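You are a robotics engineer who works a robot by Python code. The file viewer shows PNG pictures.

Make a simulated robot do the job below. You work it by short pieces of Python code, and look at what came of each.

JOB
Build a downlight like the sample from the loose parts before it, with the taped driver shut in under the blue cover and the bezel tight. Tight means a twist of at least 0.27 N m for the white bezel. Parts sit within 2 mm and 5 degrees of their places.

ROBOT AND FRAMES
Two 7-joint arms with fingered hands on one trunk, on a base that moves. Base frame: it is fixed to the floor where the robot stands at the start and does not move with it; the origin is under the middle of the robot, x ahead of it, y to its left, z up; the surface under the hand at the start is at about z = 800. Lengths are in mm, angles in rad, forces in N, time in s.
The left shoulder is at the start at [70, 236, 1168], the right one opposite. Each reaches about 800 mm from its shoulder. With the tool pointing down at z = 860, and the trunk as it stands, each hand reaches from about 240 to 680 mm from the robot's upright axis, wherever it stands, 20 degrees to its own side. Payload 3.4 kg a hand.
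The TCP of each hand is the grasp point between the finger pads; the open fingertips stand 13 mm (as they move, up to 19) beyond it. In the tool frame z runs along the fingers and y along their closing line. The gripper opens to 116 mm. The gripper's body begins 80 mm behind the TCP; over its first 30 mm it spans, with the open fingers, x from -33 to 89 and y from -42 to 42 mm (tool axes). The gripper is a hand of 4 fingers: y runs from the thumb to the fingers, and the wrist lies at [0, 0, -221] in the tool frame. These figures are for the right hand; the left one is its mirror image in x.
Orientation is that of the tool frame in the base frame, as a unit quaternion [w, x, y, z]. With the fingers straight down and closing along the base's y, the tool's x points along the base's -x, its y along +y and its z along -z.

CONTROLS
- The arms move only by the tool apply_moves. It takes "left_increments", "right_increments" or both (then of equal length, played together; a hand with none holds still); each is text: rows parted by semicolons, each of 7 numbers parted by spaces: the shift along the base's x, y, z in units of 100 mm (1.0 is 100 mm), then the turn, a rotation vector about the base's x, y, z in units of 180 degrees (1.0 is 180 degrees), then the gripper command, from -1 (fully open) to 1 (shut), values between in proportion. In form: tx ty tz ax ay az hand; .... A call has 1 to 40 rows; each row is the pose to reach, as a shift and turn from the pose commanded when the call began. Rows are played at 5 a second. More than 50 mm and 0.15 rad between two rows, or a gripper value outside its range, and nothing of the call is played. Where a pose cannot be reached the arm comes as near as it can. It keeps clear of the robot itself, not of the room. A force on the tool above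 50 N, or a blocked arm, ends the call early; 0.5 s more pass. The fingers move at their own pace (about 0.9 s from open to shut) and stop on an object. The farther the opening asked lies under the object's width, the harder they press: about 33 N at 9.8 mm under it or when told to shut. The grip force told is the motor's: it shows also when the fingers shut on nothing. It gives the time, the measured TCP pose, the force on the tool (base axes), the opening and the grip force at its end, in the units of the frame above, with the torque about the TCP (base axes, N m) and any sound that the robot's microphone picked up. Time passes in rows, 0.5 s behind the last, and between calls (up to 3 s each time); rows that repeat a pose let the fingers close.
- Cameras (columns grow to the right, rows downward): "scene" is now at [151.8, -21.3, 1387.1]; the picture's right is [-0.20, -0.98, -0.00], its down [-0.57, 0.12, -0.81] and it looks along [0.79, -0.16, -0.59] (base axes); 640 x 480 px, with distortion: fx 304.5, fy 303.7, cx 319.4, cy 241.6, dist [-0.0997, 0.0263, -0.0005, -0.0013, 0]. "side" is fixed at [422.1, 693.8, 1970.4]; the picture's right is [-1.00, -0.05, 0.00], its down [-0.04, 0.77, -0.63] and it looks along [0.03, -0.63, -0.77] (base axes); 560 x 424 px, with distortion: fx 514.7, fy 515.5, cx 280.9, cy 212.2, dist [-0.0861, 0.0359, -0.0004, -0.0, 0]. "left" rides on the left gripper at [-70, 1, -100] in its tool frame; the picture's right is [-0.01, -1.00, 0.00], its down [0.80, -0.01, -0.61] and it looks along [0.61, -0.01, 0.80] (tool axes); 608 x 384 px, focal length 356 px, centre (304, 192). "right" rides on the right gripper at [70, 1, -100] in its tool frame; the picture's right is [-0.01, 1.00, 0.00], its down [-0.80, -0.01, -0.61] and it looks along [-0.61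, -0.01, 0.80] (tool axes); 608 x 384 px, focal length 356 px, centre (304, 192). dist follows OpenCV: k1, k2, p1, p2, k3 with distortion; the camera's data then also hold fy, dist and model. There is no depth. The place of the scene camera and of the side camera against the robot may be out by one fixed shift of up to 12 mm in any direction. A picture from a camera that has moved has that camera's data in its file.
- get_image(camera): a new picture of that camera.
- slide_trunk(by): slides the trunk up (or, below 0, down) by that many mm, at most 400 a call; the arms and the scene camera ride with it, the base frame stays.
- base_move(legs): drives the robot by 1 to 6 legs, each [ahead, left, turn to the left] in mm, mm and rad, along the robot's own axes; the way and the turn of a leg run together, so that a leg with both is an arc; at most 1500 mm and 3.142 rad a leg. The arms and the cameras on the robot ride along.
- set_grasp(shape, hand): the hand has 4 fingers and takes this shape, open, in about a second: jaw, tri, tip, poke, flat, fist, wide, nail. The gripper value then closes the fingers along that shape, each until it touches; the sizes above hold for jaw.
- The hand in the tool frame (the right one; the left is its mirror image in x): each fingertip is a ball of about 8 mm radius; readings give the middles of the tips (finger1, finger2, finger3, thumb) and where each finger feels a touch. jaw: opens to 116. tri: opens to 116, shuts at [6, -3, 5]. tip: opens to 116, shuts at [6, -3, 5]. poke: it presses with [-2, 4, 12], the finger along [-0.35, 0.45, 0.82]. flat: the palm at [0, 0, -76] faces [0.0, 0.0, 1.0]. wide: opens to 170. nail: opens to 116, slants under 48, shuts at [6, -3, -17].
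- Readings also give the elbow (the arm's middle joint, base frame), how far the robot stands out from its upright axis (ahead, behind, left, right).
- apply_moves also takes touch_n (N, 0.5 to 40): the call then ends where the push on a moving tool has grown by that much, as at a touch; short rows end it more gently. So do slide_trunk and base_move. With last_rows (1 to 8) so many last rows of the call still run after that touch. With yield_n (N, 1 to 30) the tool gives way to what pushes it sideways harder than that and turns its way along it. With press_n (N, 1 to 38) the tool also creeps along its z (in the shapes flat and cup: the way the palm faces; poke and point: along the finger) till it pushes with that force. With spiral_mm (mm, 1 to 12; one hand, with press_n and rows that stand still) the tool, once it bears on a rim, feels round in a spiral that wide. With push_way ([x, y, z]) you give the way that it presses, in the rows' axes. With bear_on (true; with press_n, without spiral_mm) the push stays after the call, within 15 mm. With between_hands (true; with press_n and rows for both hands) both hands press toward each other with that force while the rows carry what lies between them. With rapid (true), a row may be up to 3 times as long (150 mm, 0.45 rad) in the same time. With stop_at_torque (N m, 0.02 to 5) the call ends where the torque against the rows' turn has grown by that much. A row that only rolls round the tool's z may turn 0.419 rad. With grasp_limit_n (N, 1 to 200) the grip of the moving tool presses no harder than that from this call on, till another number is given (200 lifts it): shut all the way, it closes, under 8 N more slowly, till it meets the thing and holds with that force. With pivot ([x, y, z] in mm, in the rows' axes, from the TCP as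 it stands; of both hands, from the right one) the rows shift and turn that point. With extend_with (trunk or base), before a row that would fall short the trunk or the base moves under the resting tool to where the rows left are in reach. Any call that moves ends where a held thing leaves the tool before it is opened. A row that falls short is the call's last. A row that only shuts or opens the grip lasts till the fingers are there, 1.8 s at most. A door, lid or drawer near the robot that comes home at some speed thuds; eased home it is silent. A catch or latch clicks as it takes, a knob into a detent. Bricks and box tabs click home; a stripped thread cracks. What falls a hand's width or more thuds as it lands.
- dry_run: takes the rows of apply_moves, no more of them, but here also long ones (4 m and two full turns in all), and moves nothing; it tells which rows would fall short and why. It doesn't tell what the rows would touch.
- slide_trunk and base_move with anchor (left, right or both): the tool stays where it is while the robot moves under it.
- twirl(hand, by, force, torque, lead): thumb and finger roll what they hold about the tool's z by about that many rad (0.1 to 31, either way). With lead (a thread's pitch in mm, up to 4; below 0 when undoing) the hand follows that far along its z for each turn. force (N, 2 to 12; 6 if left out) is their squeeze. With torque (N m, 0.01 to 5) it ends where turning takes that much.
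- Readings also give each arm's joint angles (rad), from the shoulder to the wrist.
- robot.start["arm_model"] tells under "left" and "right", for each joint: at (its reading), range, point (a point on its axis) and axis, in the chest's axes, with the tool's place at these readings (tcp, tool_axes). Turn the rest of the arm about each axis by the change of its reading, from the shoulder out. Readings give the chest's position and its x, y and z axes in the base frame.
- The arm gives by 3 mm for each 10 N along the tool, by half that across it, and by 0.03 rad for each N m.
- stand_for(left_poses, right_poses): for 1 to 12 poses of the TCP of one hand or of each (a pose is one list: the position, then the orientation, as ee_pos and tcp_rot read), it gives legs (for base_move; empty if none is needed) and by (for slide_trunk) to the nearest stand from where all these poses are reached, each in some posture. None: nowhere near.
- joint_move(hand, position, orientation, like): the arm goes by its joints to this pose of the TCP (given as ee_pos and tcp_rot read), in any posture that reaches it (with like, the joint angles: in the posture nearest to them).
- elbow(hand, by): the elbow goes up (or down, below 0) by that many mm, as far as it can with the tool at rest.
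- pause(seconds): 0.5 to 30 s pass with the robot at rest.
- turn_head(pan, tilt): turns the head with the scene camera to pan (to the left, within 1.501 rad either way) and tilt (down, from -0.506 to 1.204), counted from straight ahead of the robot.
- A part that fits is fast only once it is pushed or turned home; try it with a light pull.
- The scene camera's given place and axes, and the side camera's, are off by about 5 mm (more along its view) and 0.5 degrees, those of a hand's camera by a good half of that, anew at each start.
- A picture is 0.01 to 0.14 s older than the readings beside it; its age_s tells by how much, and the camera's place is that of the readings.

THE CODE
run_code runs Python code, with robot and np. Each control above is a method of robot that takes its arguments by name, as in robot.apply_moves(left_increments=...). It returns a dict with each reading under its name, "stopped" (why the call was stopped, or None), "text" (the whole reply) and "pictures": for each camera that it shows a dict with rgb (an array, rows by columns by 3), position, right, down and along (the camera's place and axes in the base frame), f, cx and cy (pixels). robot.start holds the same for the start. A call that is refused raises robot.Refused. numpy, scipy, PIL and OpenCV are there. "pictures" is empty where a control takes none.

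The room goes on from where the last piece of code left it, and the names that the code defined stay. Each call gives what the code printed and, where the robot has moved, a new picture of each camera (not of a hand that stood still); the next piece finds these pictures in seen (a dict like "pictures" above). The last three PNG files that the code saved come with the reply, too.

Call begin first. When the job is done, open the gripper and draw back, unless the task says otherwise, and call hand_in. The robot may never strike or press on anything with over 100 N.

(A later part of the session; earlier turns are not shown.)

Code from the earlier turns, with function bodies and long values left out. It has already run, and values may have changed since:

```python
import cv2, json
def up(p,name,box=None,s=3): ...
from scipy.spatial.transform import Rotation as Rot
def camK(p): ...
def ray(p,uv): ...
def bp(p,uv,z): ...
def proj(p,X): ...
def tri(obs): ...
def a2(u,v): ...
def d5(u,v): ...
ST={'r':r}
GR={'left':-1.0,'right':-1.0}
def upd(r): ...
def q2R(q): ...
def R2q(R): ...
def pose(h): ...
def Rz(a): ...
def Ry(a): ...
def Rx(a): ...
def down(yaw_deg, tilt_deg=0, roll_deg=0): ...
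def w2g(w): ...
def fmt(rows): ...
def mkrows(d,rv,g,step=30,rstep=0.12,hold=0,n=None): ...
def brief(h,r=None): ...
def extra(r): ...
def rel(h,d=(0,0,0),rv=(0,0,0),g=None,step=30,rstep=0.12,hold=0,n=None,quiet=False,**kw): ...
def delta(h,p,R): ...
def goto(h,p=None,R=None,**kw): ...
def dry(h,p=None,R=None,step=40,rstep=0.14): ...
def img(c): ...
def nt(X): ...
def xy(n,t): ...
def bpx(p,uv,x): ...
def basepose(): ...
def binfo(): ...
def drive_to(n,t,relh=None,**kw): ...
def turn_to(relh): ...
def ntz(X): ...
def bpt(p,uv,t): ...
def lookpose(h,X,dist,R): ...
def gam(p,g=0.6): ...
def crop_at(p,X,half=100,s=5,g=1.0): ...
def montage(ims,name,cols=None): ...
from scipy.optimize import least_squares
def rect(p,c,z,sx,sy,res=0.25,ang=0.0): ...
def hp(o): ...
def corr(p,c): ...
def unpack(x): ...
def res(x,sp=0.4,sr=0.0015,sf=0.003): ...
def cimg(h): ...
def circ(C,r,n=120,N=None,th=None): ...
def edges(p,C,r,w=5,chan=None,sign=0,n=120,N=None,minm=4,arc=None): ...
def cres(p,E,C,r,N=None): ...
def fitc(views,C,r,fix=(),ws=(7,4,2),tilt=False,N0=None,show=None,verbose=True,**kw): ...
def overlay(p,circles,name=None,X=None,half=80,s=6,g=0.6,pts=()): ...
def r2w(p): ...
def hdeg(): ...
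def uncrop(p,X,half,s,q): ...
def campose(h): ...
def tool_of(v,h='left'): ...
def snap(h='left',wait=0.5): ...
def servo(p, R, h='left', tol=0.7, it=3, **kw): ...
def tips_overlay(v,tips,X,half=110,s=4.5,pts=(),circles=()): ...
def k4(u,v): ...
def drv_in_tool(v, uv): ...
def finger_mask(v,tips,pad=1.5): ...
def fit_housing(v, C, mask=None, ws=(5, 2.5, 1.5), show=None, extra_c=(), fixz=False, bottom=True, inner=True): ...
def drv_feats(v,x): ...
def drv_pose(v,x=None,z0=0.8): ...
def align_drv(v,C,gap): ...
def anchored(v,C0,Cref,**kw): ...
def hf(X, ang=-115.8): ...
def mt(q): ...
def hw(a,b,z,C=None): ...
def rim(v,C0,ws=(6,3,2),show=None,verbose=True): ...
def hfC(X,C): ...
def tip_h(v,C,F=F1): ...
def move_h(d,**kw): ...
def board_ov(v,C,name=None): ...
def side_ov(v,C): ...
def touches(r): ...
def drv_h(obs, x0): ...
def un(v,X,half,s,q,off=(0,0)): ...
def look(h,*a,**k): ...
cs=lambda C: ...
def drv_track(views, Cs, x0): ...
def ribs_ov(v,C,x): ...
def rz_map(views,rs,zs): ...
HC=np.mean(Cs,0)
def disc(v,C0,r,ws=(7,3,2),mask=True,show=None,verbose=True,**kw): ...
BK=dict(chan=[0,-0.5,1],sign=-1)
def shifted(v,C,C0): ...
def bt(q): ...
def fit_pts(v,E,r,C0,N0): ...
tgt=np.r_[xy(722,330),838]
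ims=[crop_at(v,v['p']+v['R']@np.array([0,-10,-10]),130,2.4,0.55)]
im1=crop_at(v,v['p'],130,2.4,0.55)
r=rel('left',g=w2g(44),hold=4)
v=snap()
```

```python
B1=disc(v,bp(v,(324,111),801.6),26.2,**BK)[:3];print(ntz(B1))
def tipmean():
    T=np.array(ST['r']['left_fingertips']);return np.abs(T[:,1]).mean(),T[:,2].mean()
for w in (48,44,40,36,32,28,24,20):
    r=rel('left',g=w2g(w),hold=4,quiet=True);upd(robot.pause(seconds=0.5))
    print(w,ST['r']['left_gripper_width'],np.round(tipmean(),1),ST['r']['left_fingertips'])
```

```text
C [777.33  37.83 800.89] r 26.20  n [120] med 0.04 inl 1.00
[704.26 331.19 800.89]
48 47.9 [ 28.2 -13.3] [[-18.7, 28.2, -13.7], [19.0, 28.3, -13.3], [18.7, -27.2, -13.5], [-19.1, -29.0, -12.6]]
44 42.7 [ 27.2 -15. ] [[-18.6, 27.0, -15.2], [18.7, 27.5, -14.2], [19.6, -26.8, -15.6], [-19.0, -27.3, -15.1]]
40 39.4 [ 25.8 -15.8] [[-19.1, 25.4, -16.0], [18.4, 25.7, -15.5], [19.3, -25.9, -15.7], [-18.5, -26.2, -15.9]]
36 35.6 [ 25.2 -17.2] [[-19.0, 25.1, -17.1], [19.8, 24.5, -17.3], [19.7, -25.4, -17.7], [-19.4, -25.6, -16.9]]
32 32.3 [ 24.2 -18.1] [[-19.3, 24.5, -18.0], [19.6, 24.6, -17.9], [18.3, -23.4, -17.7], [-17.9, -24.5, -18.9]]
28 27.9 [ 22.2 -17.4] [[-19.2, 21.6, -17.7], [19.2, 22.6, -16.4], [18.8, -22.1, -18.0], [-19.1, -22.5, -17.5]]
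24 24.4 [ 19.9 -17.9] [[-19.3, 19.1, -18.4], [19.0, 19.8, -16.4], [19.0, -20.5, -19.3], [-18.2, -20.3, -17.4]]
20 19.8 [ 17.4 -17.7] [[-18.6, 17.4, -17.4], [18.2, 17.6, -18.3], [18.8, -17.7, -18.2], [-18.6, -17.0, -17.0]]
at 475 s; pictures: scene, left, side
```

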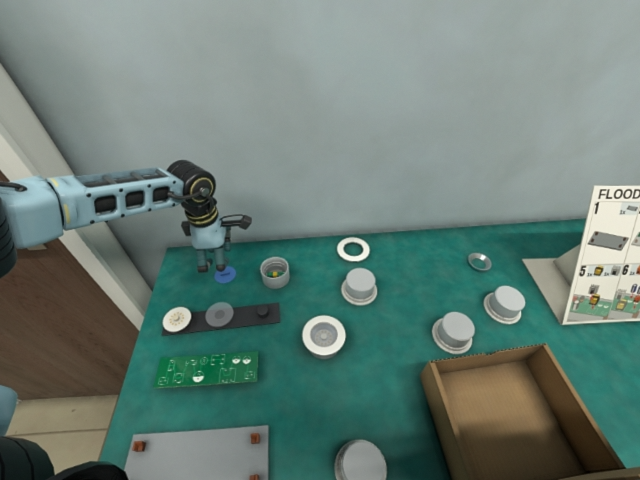

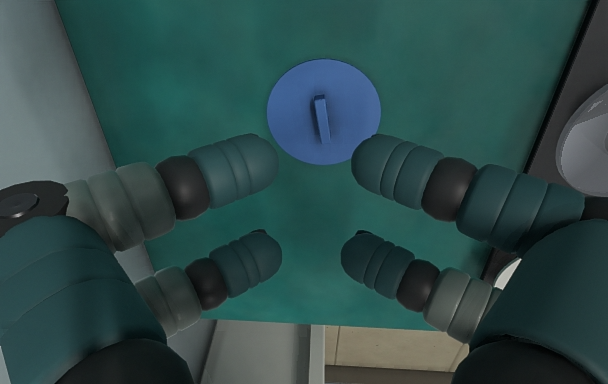

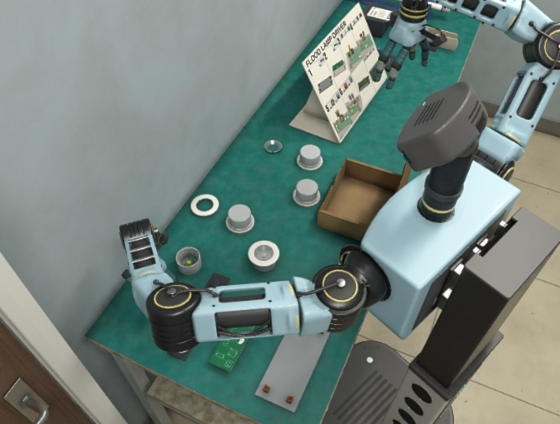

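```python
rel('left',g=w2g(39),hold=4,quiet=True)
Rb=down(-112)
v=servo(B1+[0,0,10],Rb,it=2,step=8)
B1=disc(v,B1,26.2,**BK)[:3];e=v['p']-B1;print('tcp over cover',e,v['p'])
rel('left',np.array([0,0,-3])-e,step=2,hold=2,quiet=True,touch_n=2.5)
v=snap();B1=disc(v,B1,26.2,**BK)[:3];e=v['p']-B1;print('tcp over cover',e,v['p'])
r=rel('left',np.array([0,0,-11])-e,step=0.6,hold=2,touch_n=3)
v=snap();B1=disc(v,B1,26.2,show='m1.png',**BK)[:3];e=v['p']-B1;print('tcp over cover',e,v['p'],ST['r']['left_fingertips'],ST['r']['left_mean force'],touches(ST['r']))
```

```text
C [779.04  36.86 801.31] r 26.20  n [91] med 0.06 inl 0.99
tcp over cover [-1.33  1.63  9.98] [777.7   38.49 811.28]
C [778.8   37.75 801.77] r 26.20  n [89] med 0.05 inl 0.99
tcp over cover [-0.39  0.47 -3.61] [778.4   38.23 798.17]
left pos [777.5  37.7 793.2] yaw -112.2 z [0.003, 0.007, -1.0] F [0.3, -0.3, 0.2] T [0.0, 0.01, 0.01] w 38.8 gf 0.1 elb [627.6, 261.5, 1162.5] q [1.513, 0.953, -2.049, 1.285, -1.45, 1.059, -2.44] stop stopped in row 12 (left hand): the force on the tool changed by as much as was asked; the commanded pose now lies on the row's line, as far along as the tool got
  > left joints allow a turn about the tool's z of: [0.524, -5.411]
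  > stopped in row 12 (left hand): the force on the tool changed by as much as was asked; the commanded pose now lies on the row's line, as far along as the tool got
C [778.17  36.92 802.14] r 26.20  n [88] med 0.08 inl 1.00
tcp over cover [-0.54  0.02 -7.98] [777.63  36.94 794.15] [[-19.0, 25.6, -16.1], [19.4, 26.5, -16.0], [18.7, -26.6, -15.4], [-19.2, -25.7, -15.4]] [-0.15, 0.02, 0.01] []
at 487 s; pictures: scene, left, side, m1.png
```

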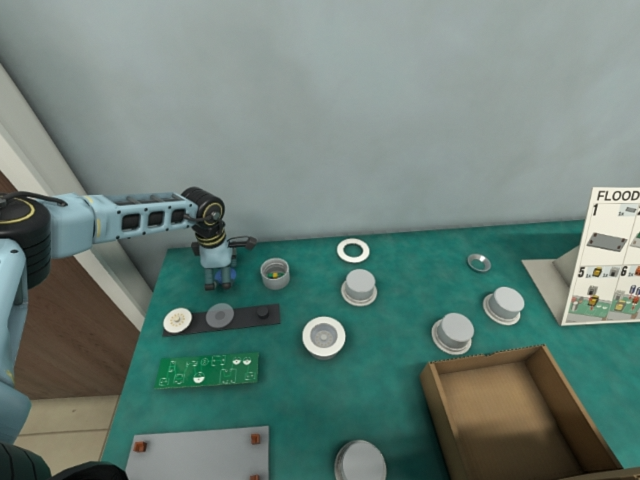

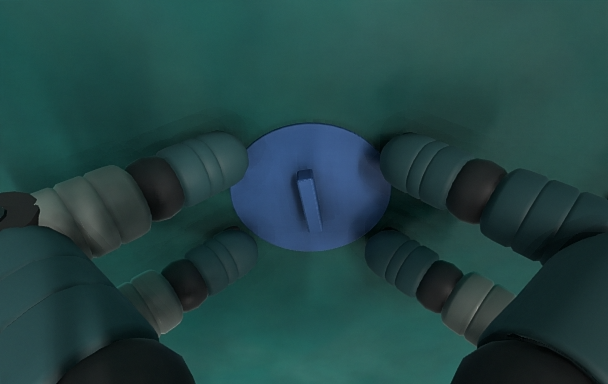

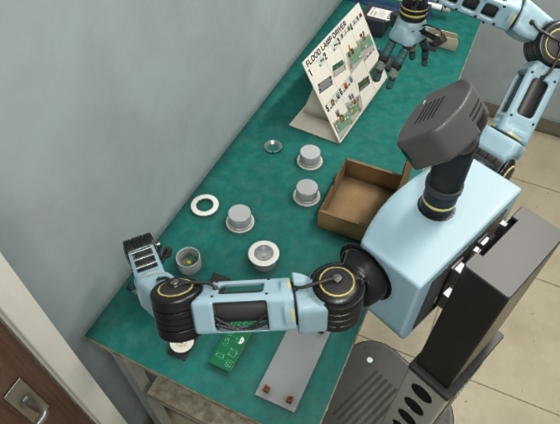

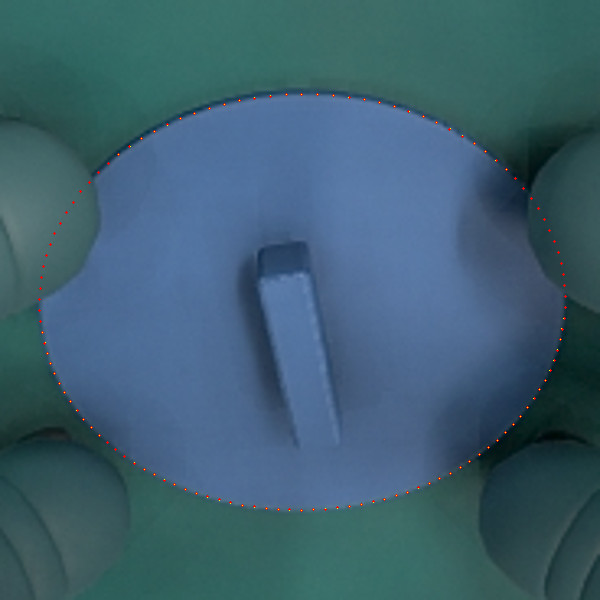

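```python
def still(n,g=None,h='left',quiet=False,**kw):
    if g is not None: GR[h]=g
    r=upd(robot.apply_moves(**{h+'_increments':fmt([[0,0,0,0,0,0,GR[h]]]*n)},**kw))
    if not quiet: brief(h,r);extra(r)
    return r
def cover_state(v,C0,show=None,r=26.2,K=BK):
    x=disc(v,C0,r,ws=(6,3,2),tilt=True,show=show,**K);N=np.array([x[4],x[5],np.sqrt(1-x[4]**2-x[5]**2)])
    print('  in tool',v['R'].T@(x[:3]-v['p']),'tilt deg',np.degrees((v['R'].T@N)[:2]),'tips',np.round(tipmean(),1),'w',ST['r']['left_gripper_width'],'gf',ST['r']['left_grasp_force'],touches(ST['r']))
    return x[:3]
r=still(6,press_n=3)
r=still(6,g=w2g(33),press_n=3,grasp_limit_n=5)
r=still(4,press_n=3,quiet=True)
v=snap();B1=cover_state(v,B1,'m1.png')
r=still(6,g=w2g(28),press_n=3,grasp_limit_n=5)
v=snap();B1=cover_state(v,B1,'m2.png')
```

```text
left pos [777.5  37.6 793. ] yaw -112.2 z [0.002, 0.004, -1.0] F [0.6, 0.6, 3.7] T [-0.03, 0.02, -0.03] w 38.6 gf 0.1 elb [627.9, 256.1, 1161.1] q [1.511, 0.951, -2.047, 1.281, -1.449, 1.059, -2.442] stop None
  > left_mean force: [0.4, 0.17, 2.63]
  > left_touch: [[-19.8, 24.4, -7.2], -, [16.7, -25.6, -7.5], [-20.1, -24.3, -7.5]]
  > right_mean force: [-0.24, 0.02, 0.16]
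  > left joints allow a turn about the tool's z of: [0.524, -5.411]
left pos [778.   35.5 793. ] yaw -112.2 z [0.002, 0.004, -1.0] F [-0.9, 0.0, -0.2] T [0.01, -0.02, -0.02] w 33.2 gf 0.0 elb [627.9, 256.1, 1161.1] q [1.51, 0.949, -2.047, 1.281, -1.45, 1.058, -2.44] stop stopped in row 4 (left hand): the held thing left the tool; the commanded pose is now the measured one
  > left_mean force: [0.21, 0.23, 1.88]
  > right_mean force: [-0.35, -0.14, 0.24]
  > left joints allow a turn about the tool's z of: [0.524, -5.411]
  > stopped in row 4 (left hand): the held thing left the tool; the commanded pose is now the measured one
C [777.17  36.77 801.3 ] r 26.20 ('N', [-0.001, -0.003]) n [72] med 0.06 inl 1.00
  in tool [-0.2  -0.71 -9.29] tilt deg [0.06 0.07] tips [ 23.8 -17.4] w 32.7 gf 0.0 ['left_touch: [[-21.7, 23.3, -8.8], [17.5, 22.5, -7.3], -, [-19.9, -23.4, -7.8]]']
left pos [777.7  37.4 790.8] yaw -112.2 z [0.001, 0.006, -1.0] F [0.6, 0.9, 2.4] T [0.02, 0.04, -0.01] w 29.3 gf 5.0 elb [626.3, 257.5, 1159.9] q [1.504, 0.948, -2.046, 1.278, -1.449, 1.056, -2.442] stop None
  > left_mean force: [-0.39, 0.32, 2.34]
  > left_touch: [[-16.5, 21.3, -9.7], [15.1, 20.5, -10.3], [15.0, -20.5, -10.0], [-15.6, -19.8, -10.0]]
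  > right_mean force: [0.15, -0.05, 0.01]
  > left joints allow a turn about the tool's z of: [0.524, -5.411]
C [777.4   37.07 802.89] r 26.20 ('N', [-0.007, -0.001]) n [59] med 0.06 inl 0.98
  in tool [ -0.19   0.02 -10.97] tilt deg [ 0.03 -0.42] tips [ 22.1 -17.7] w 29.3 gf 4.8 ['left_touch: [[-16.7, 20.5, -10.2], [15.4, 19.6, -10.8], [14.2, -19.3, -9.9], [-15.7, -20.4, -10.0]]']
at 493 s; pictures: scene, left, side, m1.png, m2.png
```

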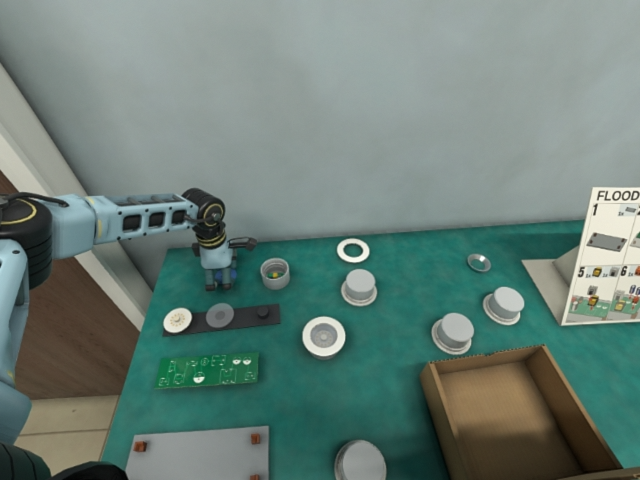

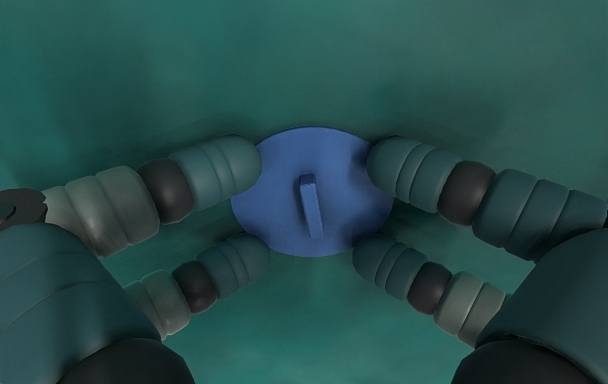

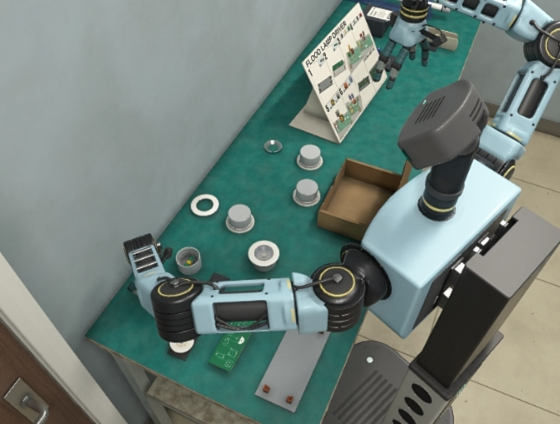

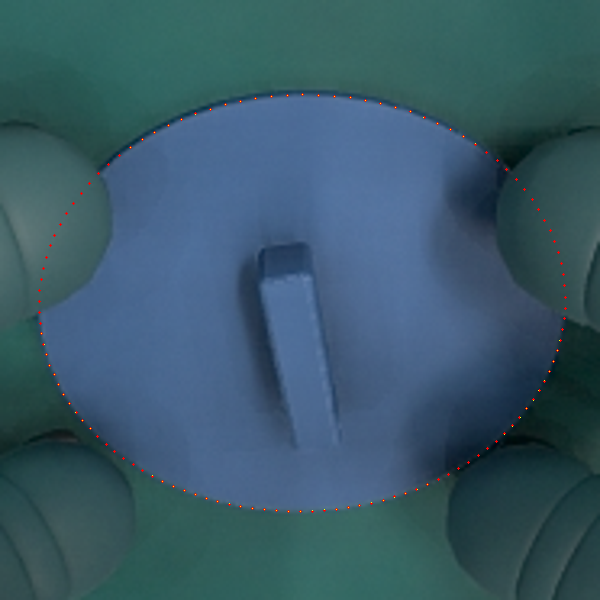

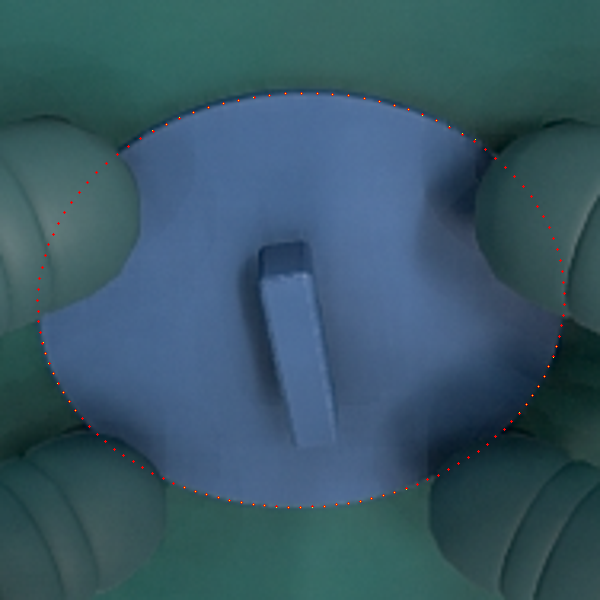

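```python
r=rel('left',[0,0,8],step=2,hold=2)
v=snap(wait=2);B1=cover_state(v,v['p']+v['R']@np.array([0,0,-11]))
v=snap(wait=3);B1=cover_state(v,B1,'m1.png')
```

```text
left pos [778.7  36.8 797.6] yaw -112.2 z [0.001, 0.006, -1.0] F [-0.7, 0.1, -0.4] T [0.0, 0.0, 0.0] w 29.0 gf 3.5 elb [624.7, 261.9, 1164.2] q [1.522, 0.96, -2.042, 1.292, -1.454, 1.072, -2.438] stop None
  > left_mean force: [0.35, 0.0, 0.13]
  > left_touch: [[-16.4, 21.6, -10.1], [14.3, 20.2, -9.7], [14.1, -19.8, -10.2], [-15.1, -20.6, -10.2]]
  > right_mean force: [0.09, -0.06, 0.31]
  > left joints allow a turn about the tool's z of: [0.524, -5.411]
C [777.15  36.17 809.26] r 26.20 ('N', [-0.012, -0.005]) n [53] med 0.12 inl 1.00
  in tool [ -0.44  -0.04 -10.86] tilt deg [-0.3  -0.42] tips [ 22.1 -17.7] w 29.0 gf 2.3 ['left_touch: [[-16.4, 21.2, -10.6], [15.7, 19.9, -9.7], [15.5, -20.7, -9.7], [-15.6, -20.9, -9.8]]']
C [777.1   36.12 809.37] r 26.20 ('N', [-0.011, -0.004]) n [54] med 0.12 inl 1.00
  in tool [ -0.51  -0.06 -10.96] tilt deg [-0.21 -0.4 ] tips [ 22.1 -17.7] w 29.0 gf 2.5 ['left_touch: [[-16.3, 21.1, -10.6], [15.7, 20.2, -10.7], [14.5, -20.1, -10.2], [-14.6, -20.9, -9.9]]']
at 499 s; pictures: scene, left, side, m1.png
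```

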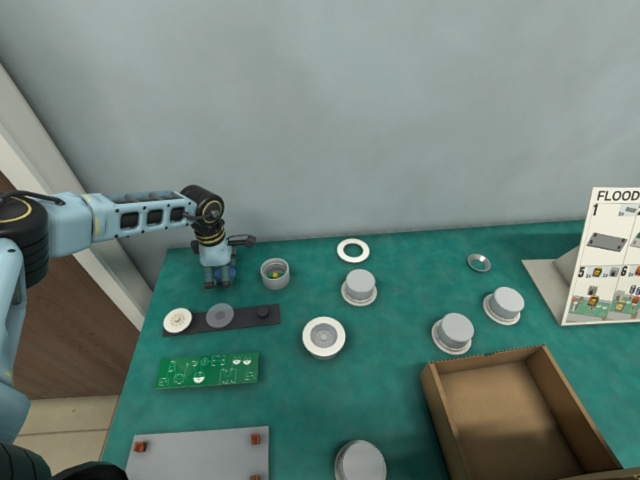

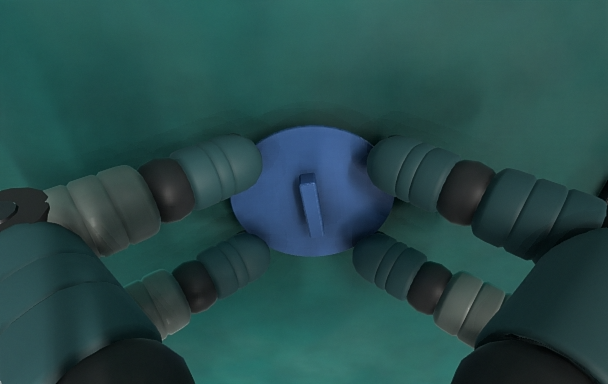

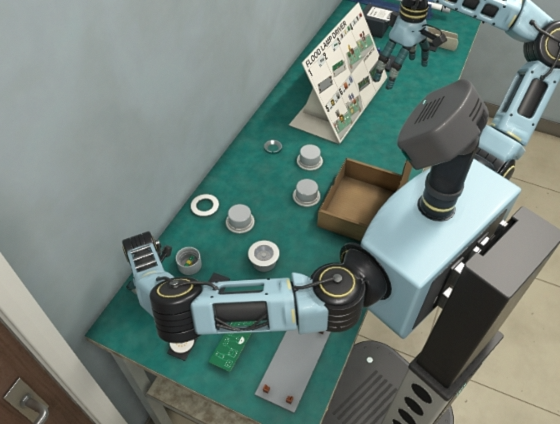

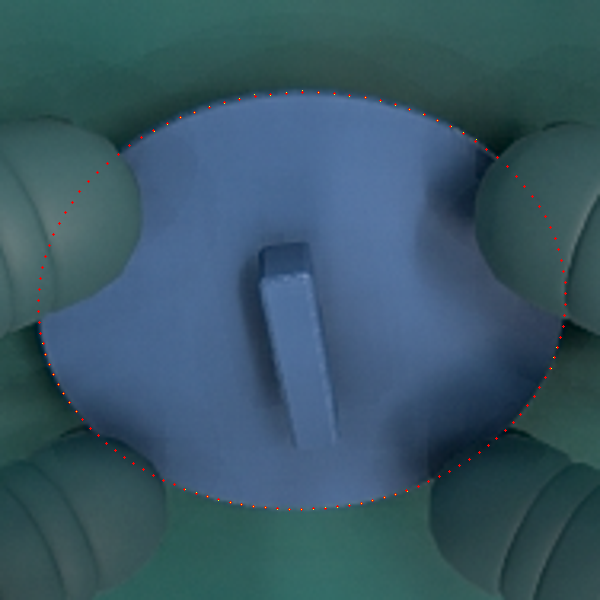

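```python
def mask_all(v,discs=()):
    M=finger_mask(v,ST['r']['left_fingertips'],pad=1.0)
    for C,r,th in discs:
        U=np.r_[proj(v,circ(C,r+0.8,60)),proj(v,circ(np.array(C)-[0,0,th],r+0.8,60))]
        cv2.fillConvexPoly(M,cv2.convexHull(np.round(U).astype(np.int32)),1)
    return M
rel('left',[0,0,70],step=8,quiet=True)
p=HC+[0,0,42]+Rz(np.radians(-112))@np.array([-22,0,0])
goto('left',p,down(-112),step=10,hold=2,quiet=True)
v=snap();B1=cover_state(v,v['p']+v['R']@np.array([0,0,-11]))
HC=fit_housing(v,HC,mask_all(v,[(B1,26.2,1.6)]),ws=(7,4,2),show='m1.png')
```

```text
C [717.76 -49.11 892.51] r 26.20 ('N', [-0.001, -0.001]) n [50] med 0.23 inl 0.90
  in tool [ -0.45  -0.24 -10.84] tilt deg [-0.2  -0.09] tips [ 22.1 -17.7] w 28.6 gf 2.6 ['left_touch: [[-14.9, 20.8, -9.5], [15.4, 20.5, -10.6], [15.0, -20.3, -9.3], [-14.7, -20.7, -9.7]]']
housing [712.08 -69.86 839.92] [69, 35, 0] med 0.07 inl 0.96
at 505 s; pictures: scene, left, side, m1.png
```

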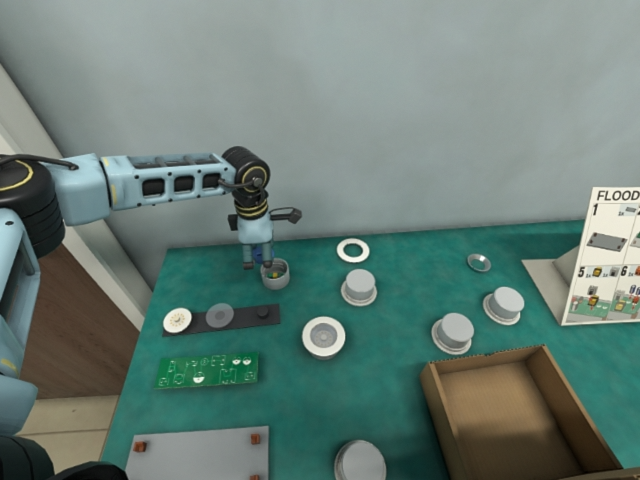

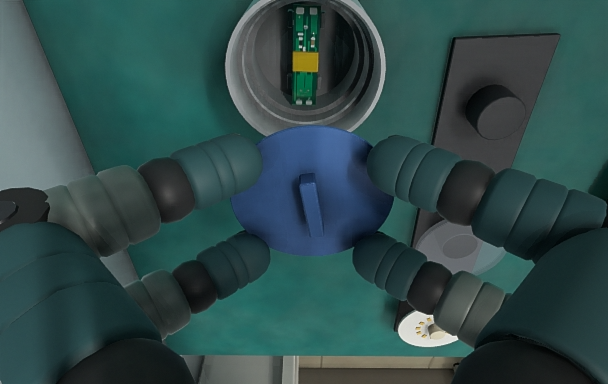

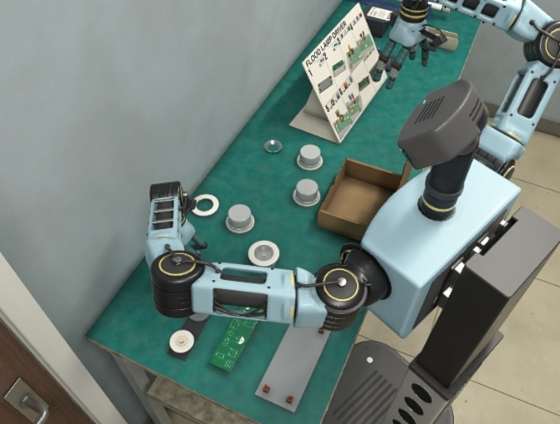

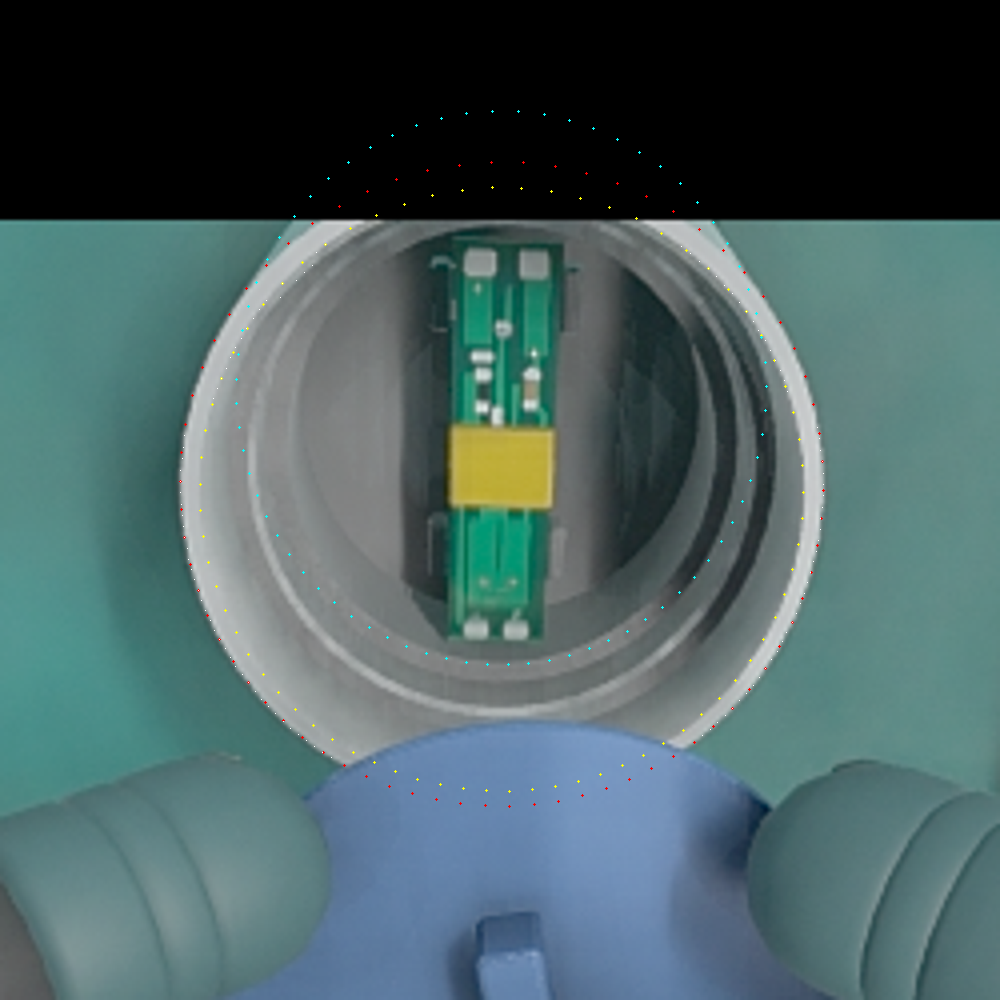

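```python
def align(v,Cp,HC,gap,r=26.2,K=BK,th=1.6,show=None,Rt=None,fix_tool=None):
    Cp=cover_state(v,v['p']+v['R']@Cp,r=r,K=K)
    ct=v['R'].T@(Cp-v['p'])
    HC=fit_housing(v,HC,mask_all(v,[(Cp,r,th)]),ws=(5,2.5,1.5),show=show,extra_c=[(Cp,r)])
    d=HC+[0,0,gap]-Cp
    rv=Rot.from_matrix((down(-112) if Rt is None else Rt)@v['R'].T).as_rotvec()
    print('  move needed (tool axes)',v['R'].T@d,'rv',np.degrees(rv))
    return ct,HC,d,rv
ct=np.array([-0.45,-0.1,-10.9])
ct,HC,d,rv=align(v,ct,HC,9)
rel('left',d,step=5,hold=2,quiet=True)
v=snap();ct,HC,d,rv=align(v,ct,HC,4.5)
rel('left',d,step=1.5,hold=2,quiet=True,touch_n=2.5)
v=snap();ct,HC,d,rv=align(v,ct,HC,4.0,show='m1.png')
```

```text
C [717.79 -49.1  892.49] r 26.20 ('N', [0.0, -0.002]) n [50] med 0.24 inl 0.90
  in tool [ -0.44  -0.22 -10.82] tilt deg [-0.19 -0.01] tips [ 22.1 -17.7] w 28.6 gf 2.6 ['left_touch: [[-14.9, 20.8, -9.5], [15.4, 20.5, -10.6], [15.0, -20.3, -9.3], [-14.7, -20.7, -9.7]]']
housing [712.08 -69.86 839.92] [69, 35, 0] med 0.07 inl 1.00
  move needed (tool axes) [-21.3   2.6  43.6] rv [ 0.07 -0.1   0.19]
C [711.54 -70.75 850.91] r 26.20 ('N', [0.006, -0.008]) n [57] med 0.18 inl 0.95
  in tool [ -0.81  -0.15 -11.18] tilt deg [-0.34  0.43] tips [ 22.1 -17.7] w 28.6 gf 2.8 ['left_touch: [[-15.3, 21.0, -10.2], [14.7, 18.8, -10.1], [14.4, -20.4, -10.0], [-15.5, -21.6, -10.2]]']
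housing [710.46 -68.85 839.16] [2, 48, 49] med 0.16 inl 0.89
  move needed (tool axes) [ 1.35 -1.71  7.25] rv [ 0.03 -0.08  0.26]
C [711.75 -69.32 844.24] r 26.20 ('N', [-0.009, -0.002]) n [60] med 0.10 inl 0.97
  in tool [ -0.57  -0.05 -10.84] tilt deg [-0.39 -0.4 ] tips [ 22.1 -17.7] w 28.6 gf 2.4 ['left_touch: [[-14.1, 21.2, -10.2], [14.4, 19.6, -9.5], [14.9, -19.8, -9.8], [-14.8, -21.4, -9.9]]']
housing [712.43 -69.74 841.65] [48, 41, 49] med 0.21 inl 0.86
  move needed (tool axes) [-0.14  0.79 -1.41] rv [ 0.08 -0.02  0.22]
at 510 s; pictures: scene, left, side, m1.png
```

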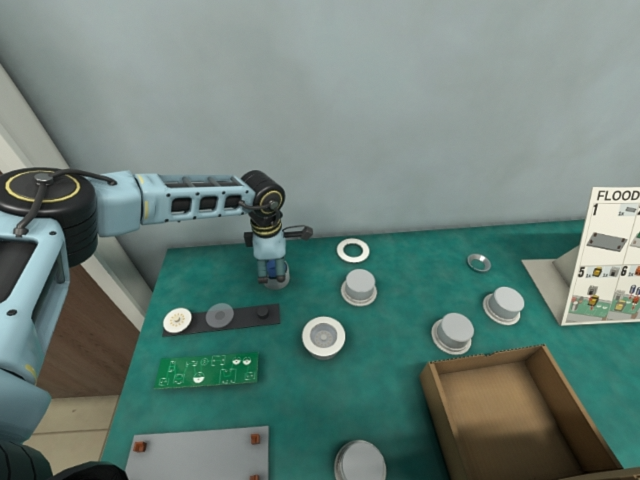

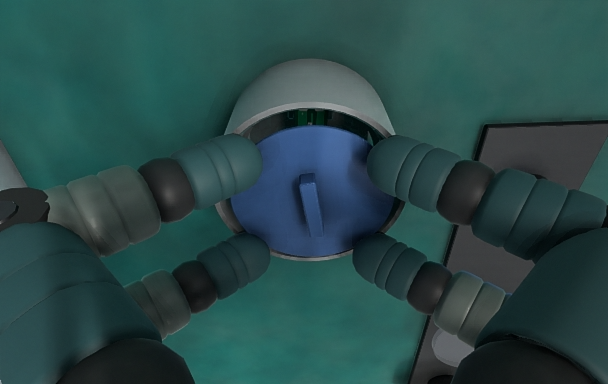

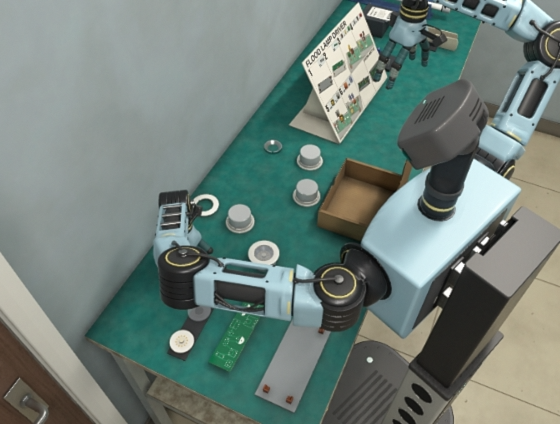

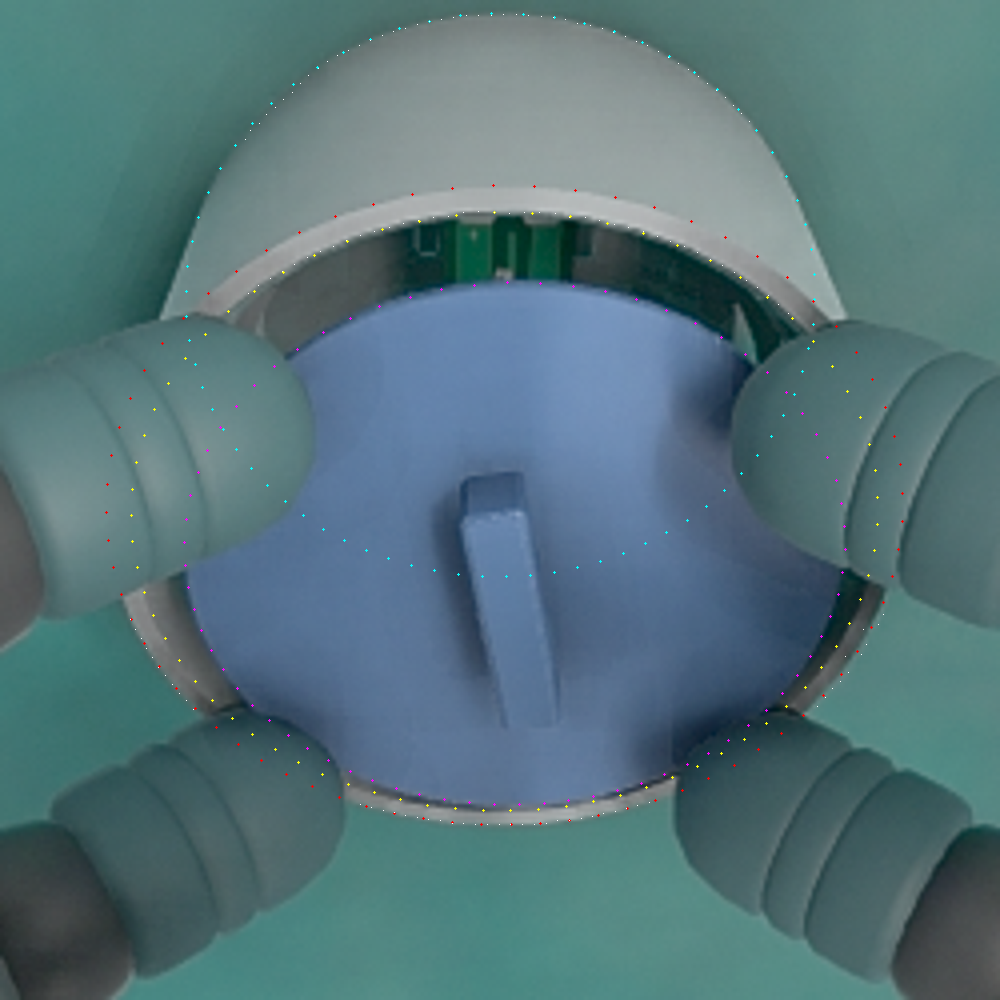

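```python
for i in range(3):
    dt=v['R'].T@d;dt[0]-=0.25
    if np.hypot(dt[0],dt[1])<0.25 and abs(dt[2])<0.7: break
    rel('left',v['R']@dt*0.9,n=2,hold=3,quiet=True)
    v=snap();ct,HC,d,rv=align(v,ct,HC,3.8)
dt=v['R'].T@d;dt[0]-=0.25;print(dt)
if np.hypot(dt[0],dt[1])<0.45:
    r=rel('left',g=w2g(38),hold=4,grasp_limit_n=200)
    v=snap();crop_at(v,HC-[0,0,8],125,3.5,0.6).save('m1.png')
```

```text
C [711.78 -71.07 843.04] r 26.20 ('N', [-0.006, -0.005]) n [60] med 0.08 inl 0.97
  in tool [ -0.53  -0.05 -10.79] tilt deg [-0.53 -0.26] tips [ 22.1 -17.7] w 28.6 gf 2.9 ['left_touch: [[-15.0, 20.8, -9.5], [14.5, 20.2, -10.1], [14.6, -20.5, -9.6], [-15.0, -20.5, -9.7]]']
housing [711.75 -70.7  840.1 ] [48, 40, 49] med 0.19 inl 0.87
  move needed (tool axes) [ 0.34 -0.16 -0.86] rv [ 0.1  -0.1   0.15]
C [712.11 -72.22 845.63] r 26.20 ('N', [0.004, 0.01]) n [59] med 0.18 inl 0.95
  in tool [ -0.92   0.01 -11.09] tilt deg [ 0.47 -0.02] tips [ 22.1 -17.7] w 28.6 gf 2.5 ['left_touch: [[-15.9, 21.3, -10.2], [15.0, 19.7, -10.0], [15.3, -20.1, -9.9], [-14.8, -21.4, -9.8]]']
housing [711.99 -71.68 841.86] [49, 41, 49] med 0.22 inl 0.88
  move needed (tool axes) [ 0.45 -0.32 -0.03] rv [ 0.12 -0.07  0.22]
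C [711.68 -69.95 843.83] r 26.20 ('N', [-0.021, -0.027]) n [60] med 0.16 inl 0.95
  in tool [ -0.05  -0.09 -10.42] tilt deg [-2.06 -0.61] tips [ 22.1 -17.7] w 28.6 gf 2.0 ['left_touch: [[-15.0, 21.7, -10.3], [15.0, 20.2, -10.6], [15.2, -20.1, -10.4], [-15.8, -20.9, -9.4]]']
housing [710.98 -70.89 840.54] [29, 43, 50] med 0.20 inl 0.87
  move needed (tool axes) [-1.14 -0.29 -0.51] rv [ 0.11 -0.14  0.18]
[-1.39 -0.29 -0.51]
at 515 s; pictures: scene, side
```

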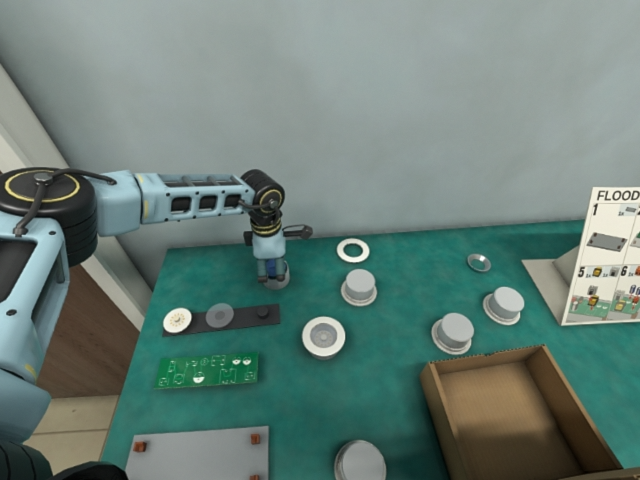

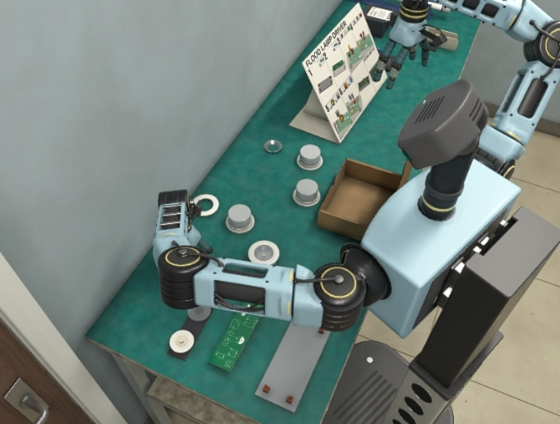

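```python
def align2(v,ct,HC,gap,r,th,show=None,n=3):
    out=[]
    for i in range(n):
        if i: v=snap(wait=0)
        Cp=v['p']+v['R']@ct
        C=fit_housing(v,HC,mask_all(v,[(Cp,r,th)]),ws=(4,2,1.5),show=show if i==0 else None,extra_c=[(Cp,r)])
        out.append(C+[0,0,gap]-Cp)
    d=np.median(out,0);print('  move needed (tool axes)',v['R'].T@d,'spread',np.ptp(out,axis=0))
    return C,d
ct=np.array([-0.3,-0.05,-10.6])
for i in range(4):
    v=snap();HC,d=align2(v,ct,HC,3.7,26.2,1.6)
    if np.hypot(d[0],d[1])<0.3 and abs(d[2])<0.8: break
    rel('left',d*0.9,n=2,hold=3,quiet=True)
if np.hypot(d[0],d[1])<0.4:
    r=rel('left',g=w2g(38),hold=4,grasp_limit_n=200)
    v=snap();crop_at(v,HC-[0,0,8],125,3.5,0.6).save('m1.png')
```

```text
housing [710.89 -70.96 840.56] [32, 42, 50] med 0.20 inl 0.90
housing [710.92 -70.96 840.52] [32, 43, 50] med 0.20 inl 0.86
housing [710.99 -70.95 840.41] [29, 43, 49] med 0.21 inl 0.85
  move needed (tool axes) [-0.85 -0.32 -0.2 ] spread [0.1  0.01 0.15]
housing [710.71 -70.6  840.44] [28, 42, 49] med 0.20 inl 0.85
housing [710.61 -70.61 840.58] [29, 42, 49] med 0.25 inl 0.93
housing [710.65 -70.61 840.53] [28, 42, 49] med 0.24 inl 0.92
  move needed (tool axes) [-0.22 -0.21  0.35] spread [0.1  0.01 0.15]
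housing [710.55 -70.39 840.45] [50, 39, 49] med 0.14 inl 0.86
housing [710.53 -70.39 840.45] [49, 39, 49] med 0.15 inl 0.88
housing [710.55 -70.4  840.45] [49, 39, 49] med 0.14 inl 0.87
  move needed (tool axes) [1.09 0.62 0.11] spread [0.01 0.01 0.01]
housing [710.68 -71.46 840.91] [22, 43, 50] med 0.21 inl 0.90
housing [710.67 -71.47 840.96] [23, 43, 50] med 0.22 inl 0.91
housing [710.64 -71.47 841.01] [24, 42, 50] med 0.22 inl 0.91
  move needed (tool axes) [-0.65 -0.65  0.14] spread [0.04 0.01 0.1 ]
at 521 s; pictures: scene, side
```

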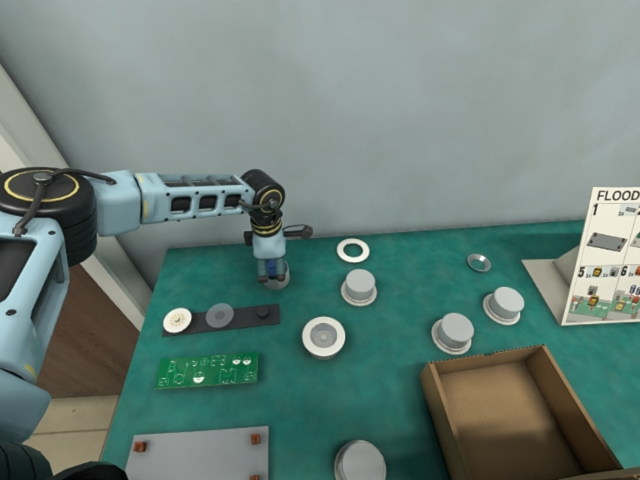

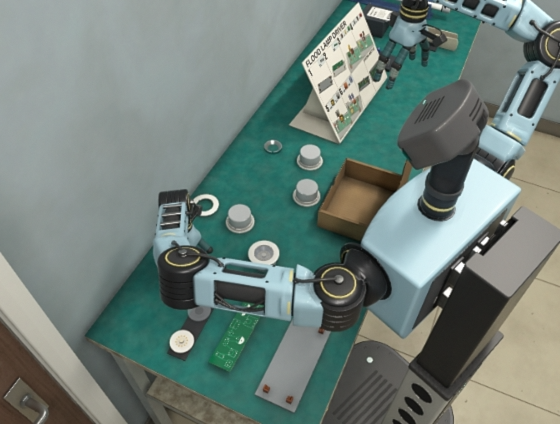

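```python
ok=False
for i in range(8):
    v=snap(wait=1);HC,d=align2(v,ct,HC,3.7,26.2,1.6,n=1)
    if np.hypot(d[0],d[1])<0.45 and abs(d[2])<0.9: ok=True;break
    rel('left',d*0.5,n=1,hold=2,quiet=True)
if ok:
    r=rel('left',g=w2g(38),hold=4,grasp_limit_n=200)
    v=snap();crop_at(v,HC-[0,0,8],125,3.5,0.6).save('m1.png')
```

```text
housing [711.62 -70.71 840.33] [24, 43, 49] med 0.19 inl 0.84
  move needed (tool axes) [-0.3   0.54  0.79] spread [0. 0. 0.]
housing [711.61 -70.71 840.34] [24, 43, 49] med 0.19 inl 0.84
  move needed (tool axes) [-0.3   0.54  0.78] spread [0. 0. 0.]
housing [711.6  -70.31 840.31] [49, 41, 49] med 0.23 inl 0.86
  move needed (tool axes) [0.04 0.51 0.06] spread [0. 0. 0.]
housing [711.65 -70.21 840.27] [50, 41, 49] med 0.20 inl 0.85
  move needed (tool axes) [0.05 0.56 0.09] spread [0. 0. 0.]
housing [711.03 -69.85 840.79] [48, 40, 49] med 0.31 inl 0.85
  move needed (tool axes) [ 0.41  0.52 -0.68] spread [0. 0. 0.]
housing [710.84 -69.92 840.26] [35, 43, 49] med 0.16 inl 0.85
  move needed (tool axes) [-0.7   0.48 -0.07] spread [0. 0. 0.]
housing [710.52 -70.66 840.06] [33, 42, 49] med 0.18 inl 0.85
  move needed (tool axes) [-0.25 -0.46  0.22] spread [0. 0. 0.]
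housing [710.83 -69.63 840.72] [50, 40, 50] med 0.18 inl 0.86
  move needed (tool axes) [ 0.13 -0.4  -0.38] spread [0. 0. 0.]
left pos [711.9 -70.3 834.1] yaw -112.2 z [-0.002, -0.001, -1.0] F [-0.1, 0.0, -0.3] T [0.0, -0.01, 0.01] w 37.1 gf 0.1 elb [623.1, 197.5, 1173.9] q [1.571, 0.742, -1.986, 1.347, -1.473, 1.162, -2.164] stop None
  > left_mean force: [0.0, -0.11, 0.13]
  > right_mean force: [0.02, 0.04, -0.05]
  > left joints allow a turn about the tool's z of: [0.698, -5.236]
at 536 s; pictures: scene, left, side, m1.png
```

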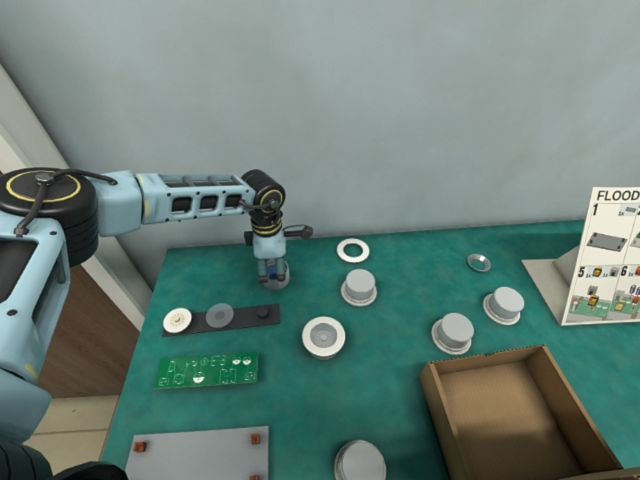

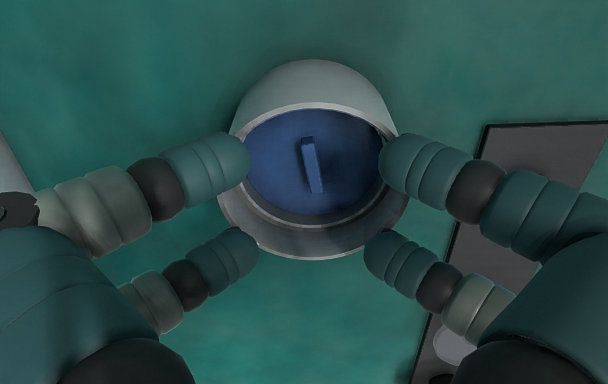

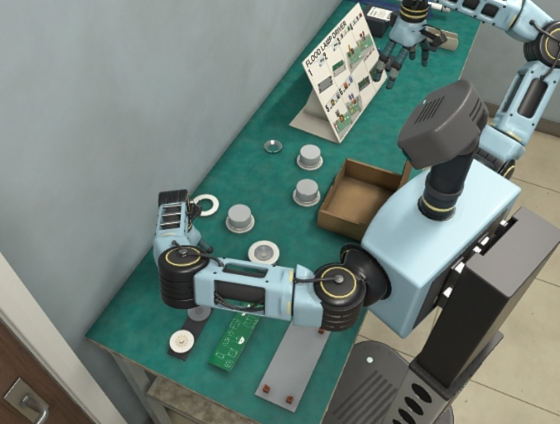

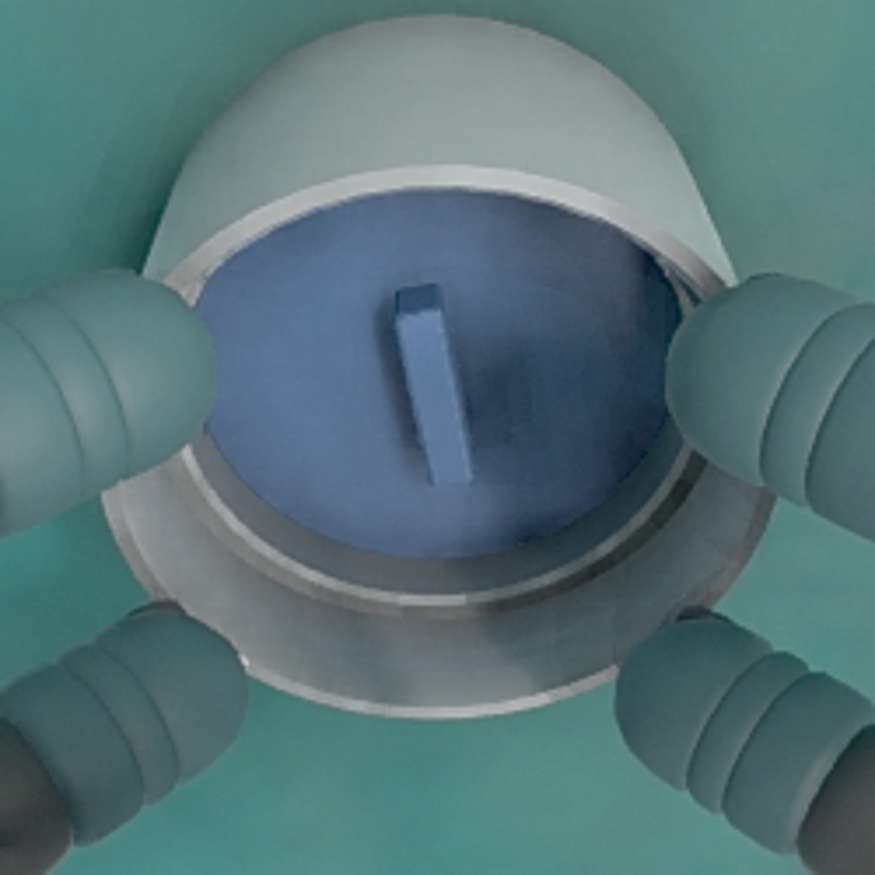

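```python
rel('left',[0,0,50],step=8,quiet=True)
upd(robot.set_grasp(shape='jaw',hand='left'));GR['left']=-1
rel('left',[0,0,15],hold=3,quiet=True)
def survey(dz=-15,specs=((-112,-37,185),(-70,-12,195),(10,-18,195))):
    vs=[look('left',HC+[0,0,dz],dist,down(yaw,tilt),zmin=880) for yaw,tilt,dist in specs]
    vs=[v for v in vs if v is not None]
    Cs=[rim(v,HC) for v in vs]
    return vs,Cs,[shifted(v,C,HC) for v,C in zip(vs,Cs)]
def inner_fit(sv,dz,r,show=None,rb=29.0,**kw):
    x=np.r_[HC+[0,0,dz],r,0,0]
    def NV(y): return np.array([y[4],y[5],1.])/np.sqrt(1+y[4]**2+y[5]**2)
    free=[0,1,2,4,5]
    for w in (5,3,2):
        Es=[]
        for p in sv:
            def vis(th,U):
                Q=bp(p,U,HC[2]);return np.hypot(*(Q-HC)[:2])<rb
            Es.append(edges(p,x[:3],r,w,N=NV(x),arc=vis,**kw))
        def f(z):
            y=x.copy();y[free]=z
            return np.concatenate([cres(p,E,y[:3],r,NV(y)) for p,E in zip(sv,Es) if len(E)>2])
        s=least_squares(f,x[free],loss='cauchy',f_scale=0.4);x[free]=s.x
    print('rel rim',x[:3]-HC,'tilt deg',np.degrees(x[4:]),[len(E) for E in Es],'med %.2f'%np.median(np.abs(s.fun)))
    if show: montage([overlay(p,[(x[:3],r,NV(x))],X=HC+[0,0,dz/2],half=75,s=4.3,g=0.6) for p in sv],show,3)
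    return x
vs,Cs,sv=survey()
x=inner_fit(sv,-19.5,26.2,'m1.png',**BK)
```

```text
C [710.76 -69.13 842.12] r 32.00  n [120] med 0.04 inl 1.00
C [711.86 -70.24 841.1 ] r 32.00  n [120] med 0.05 inl 1.00
C [712.1  -69.91 841.05] r 32.00  n [120] med 0.05 inl 1.00
rel rim [ -0.89  -0.33 -20.37] tilt deg [-8.17 -1.1 ] [82, 65, 105] med 0.42
at 549 s; pictures: scene, left, side, m1.png
```

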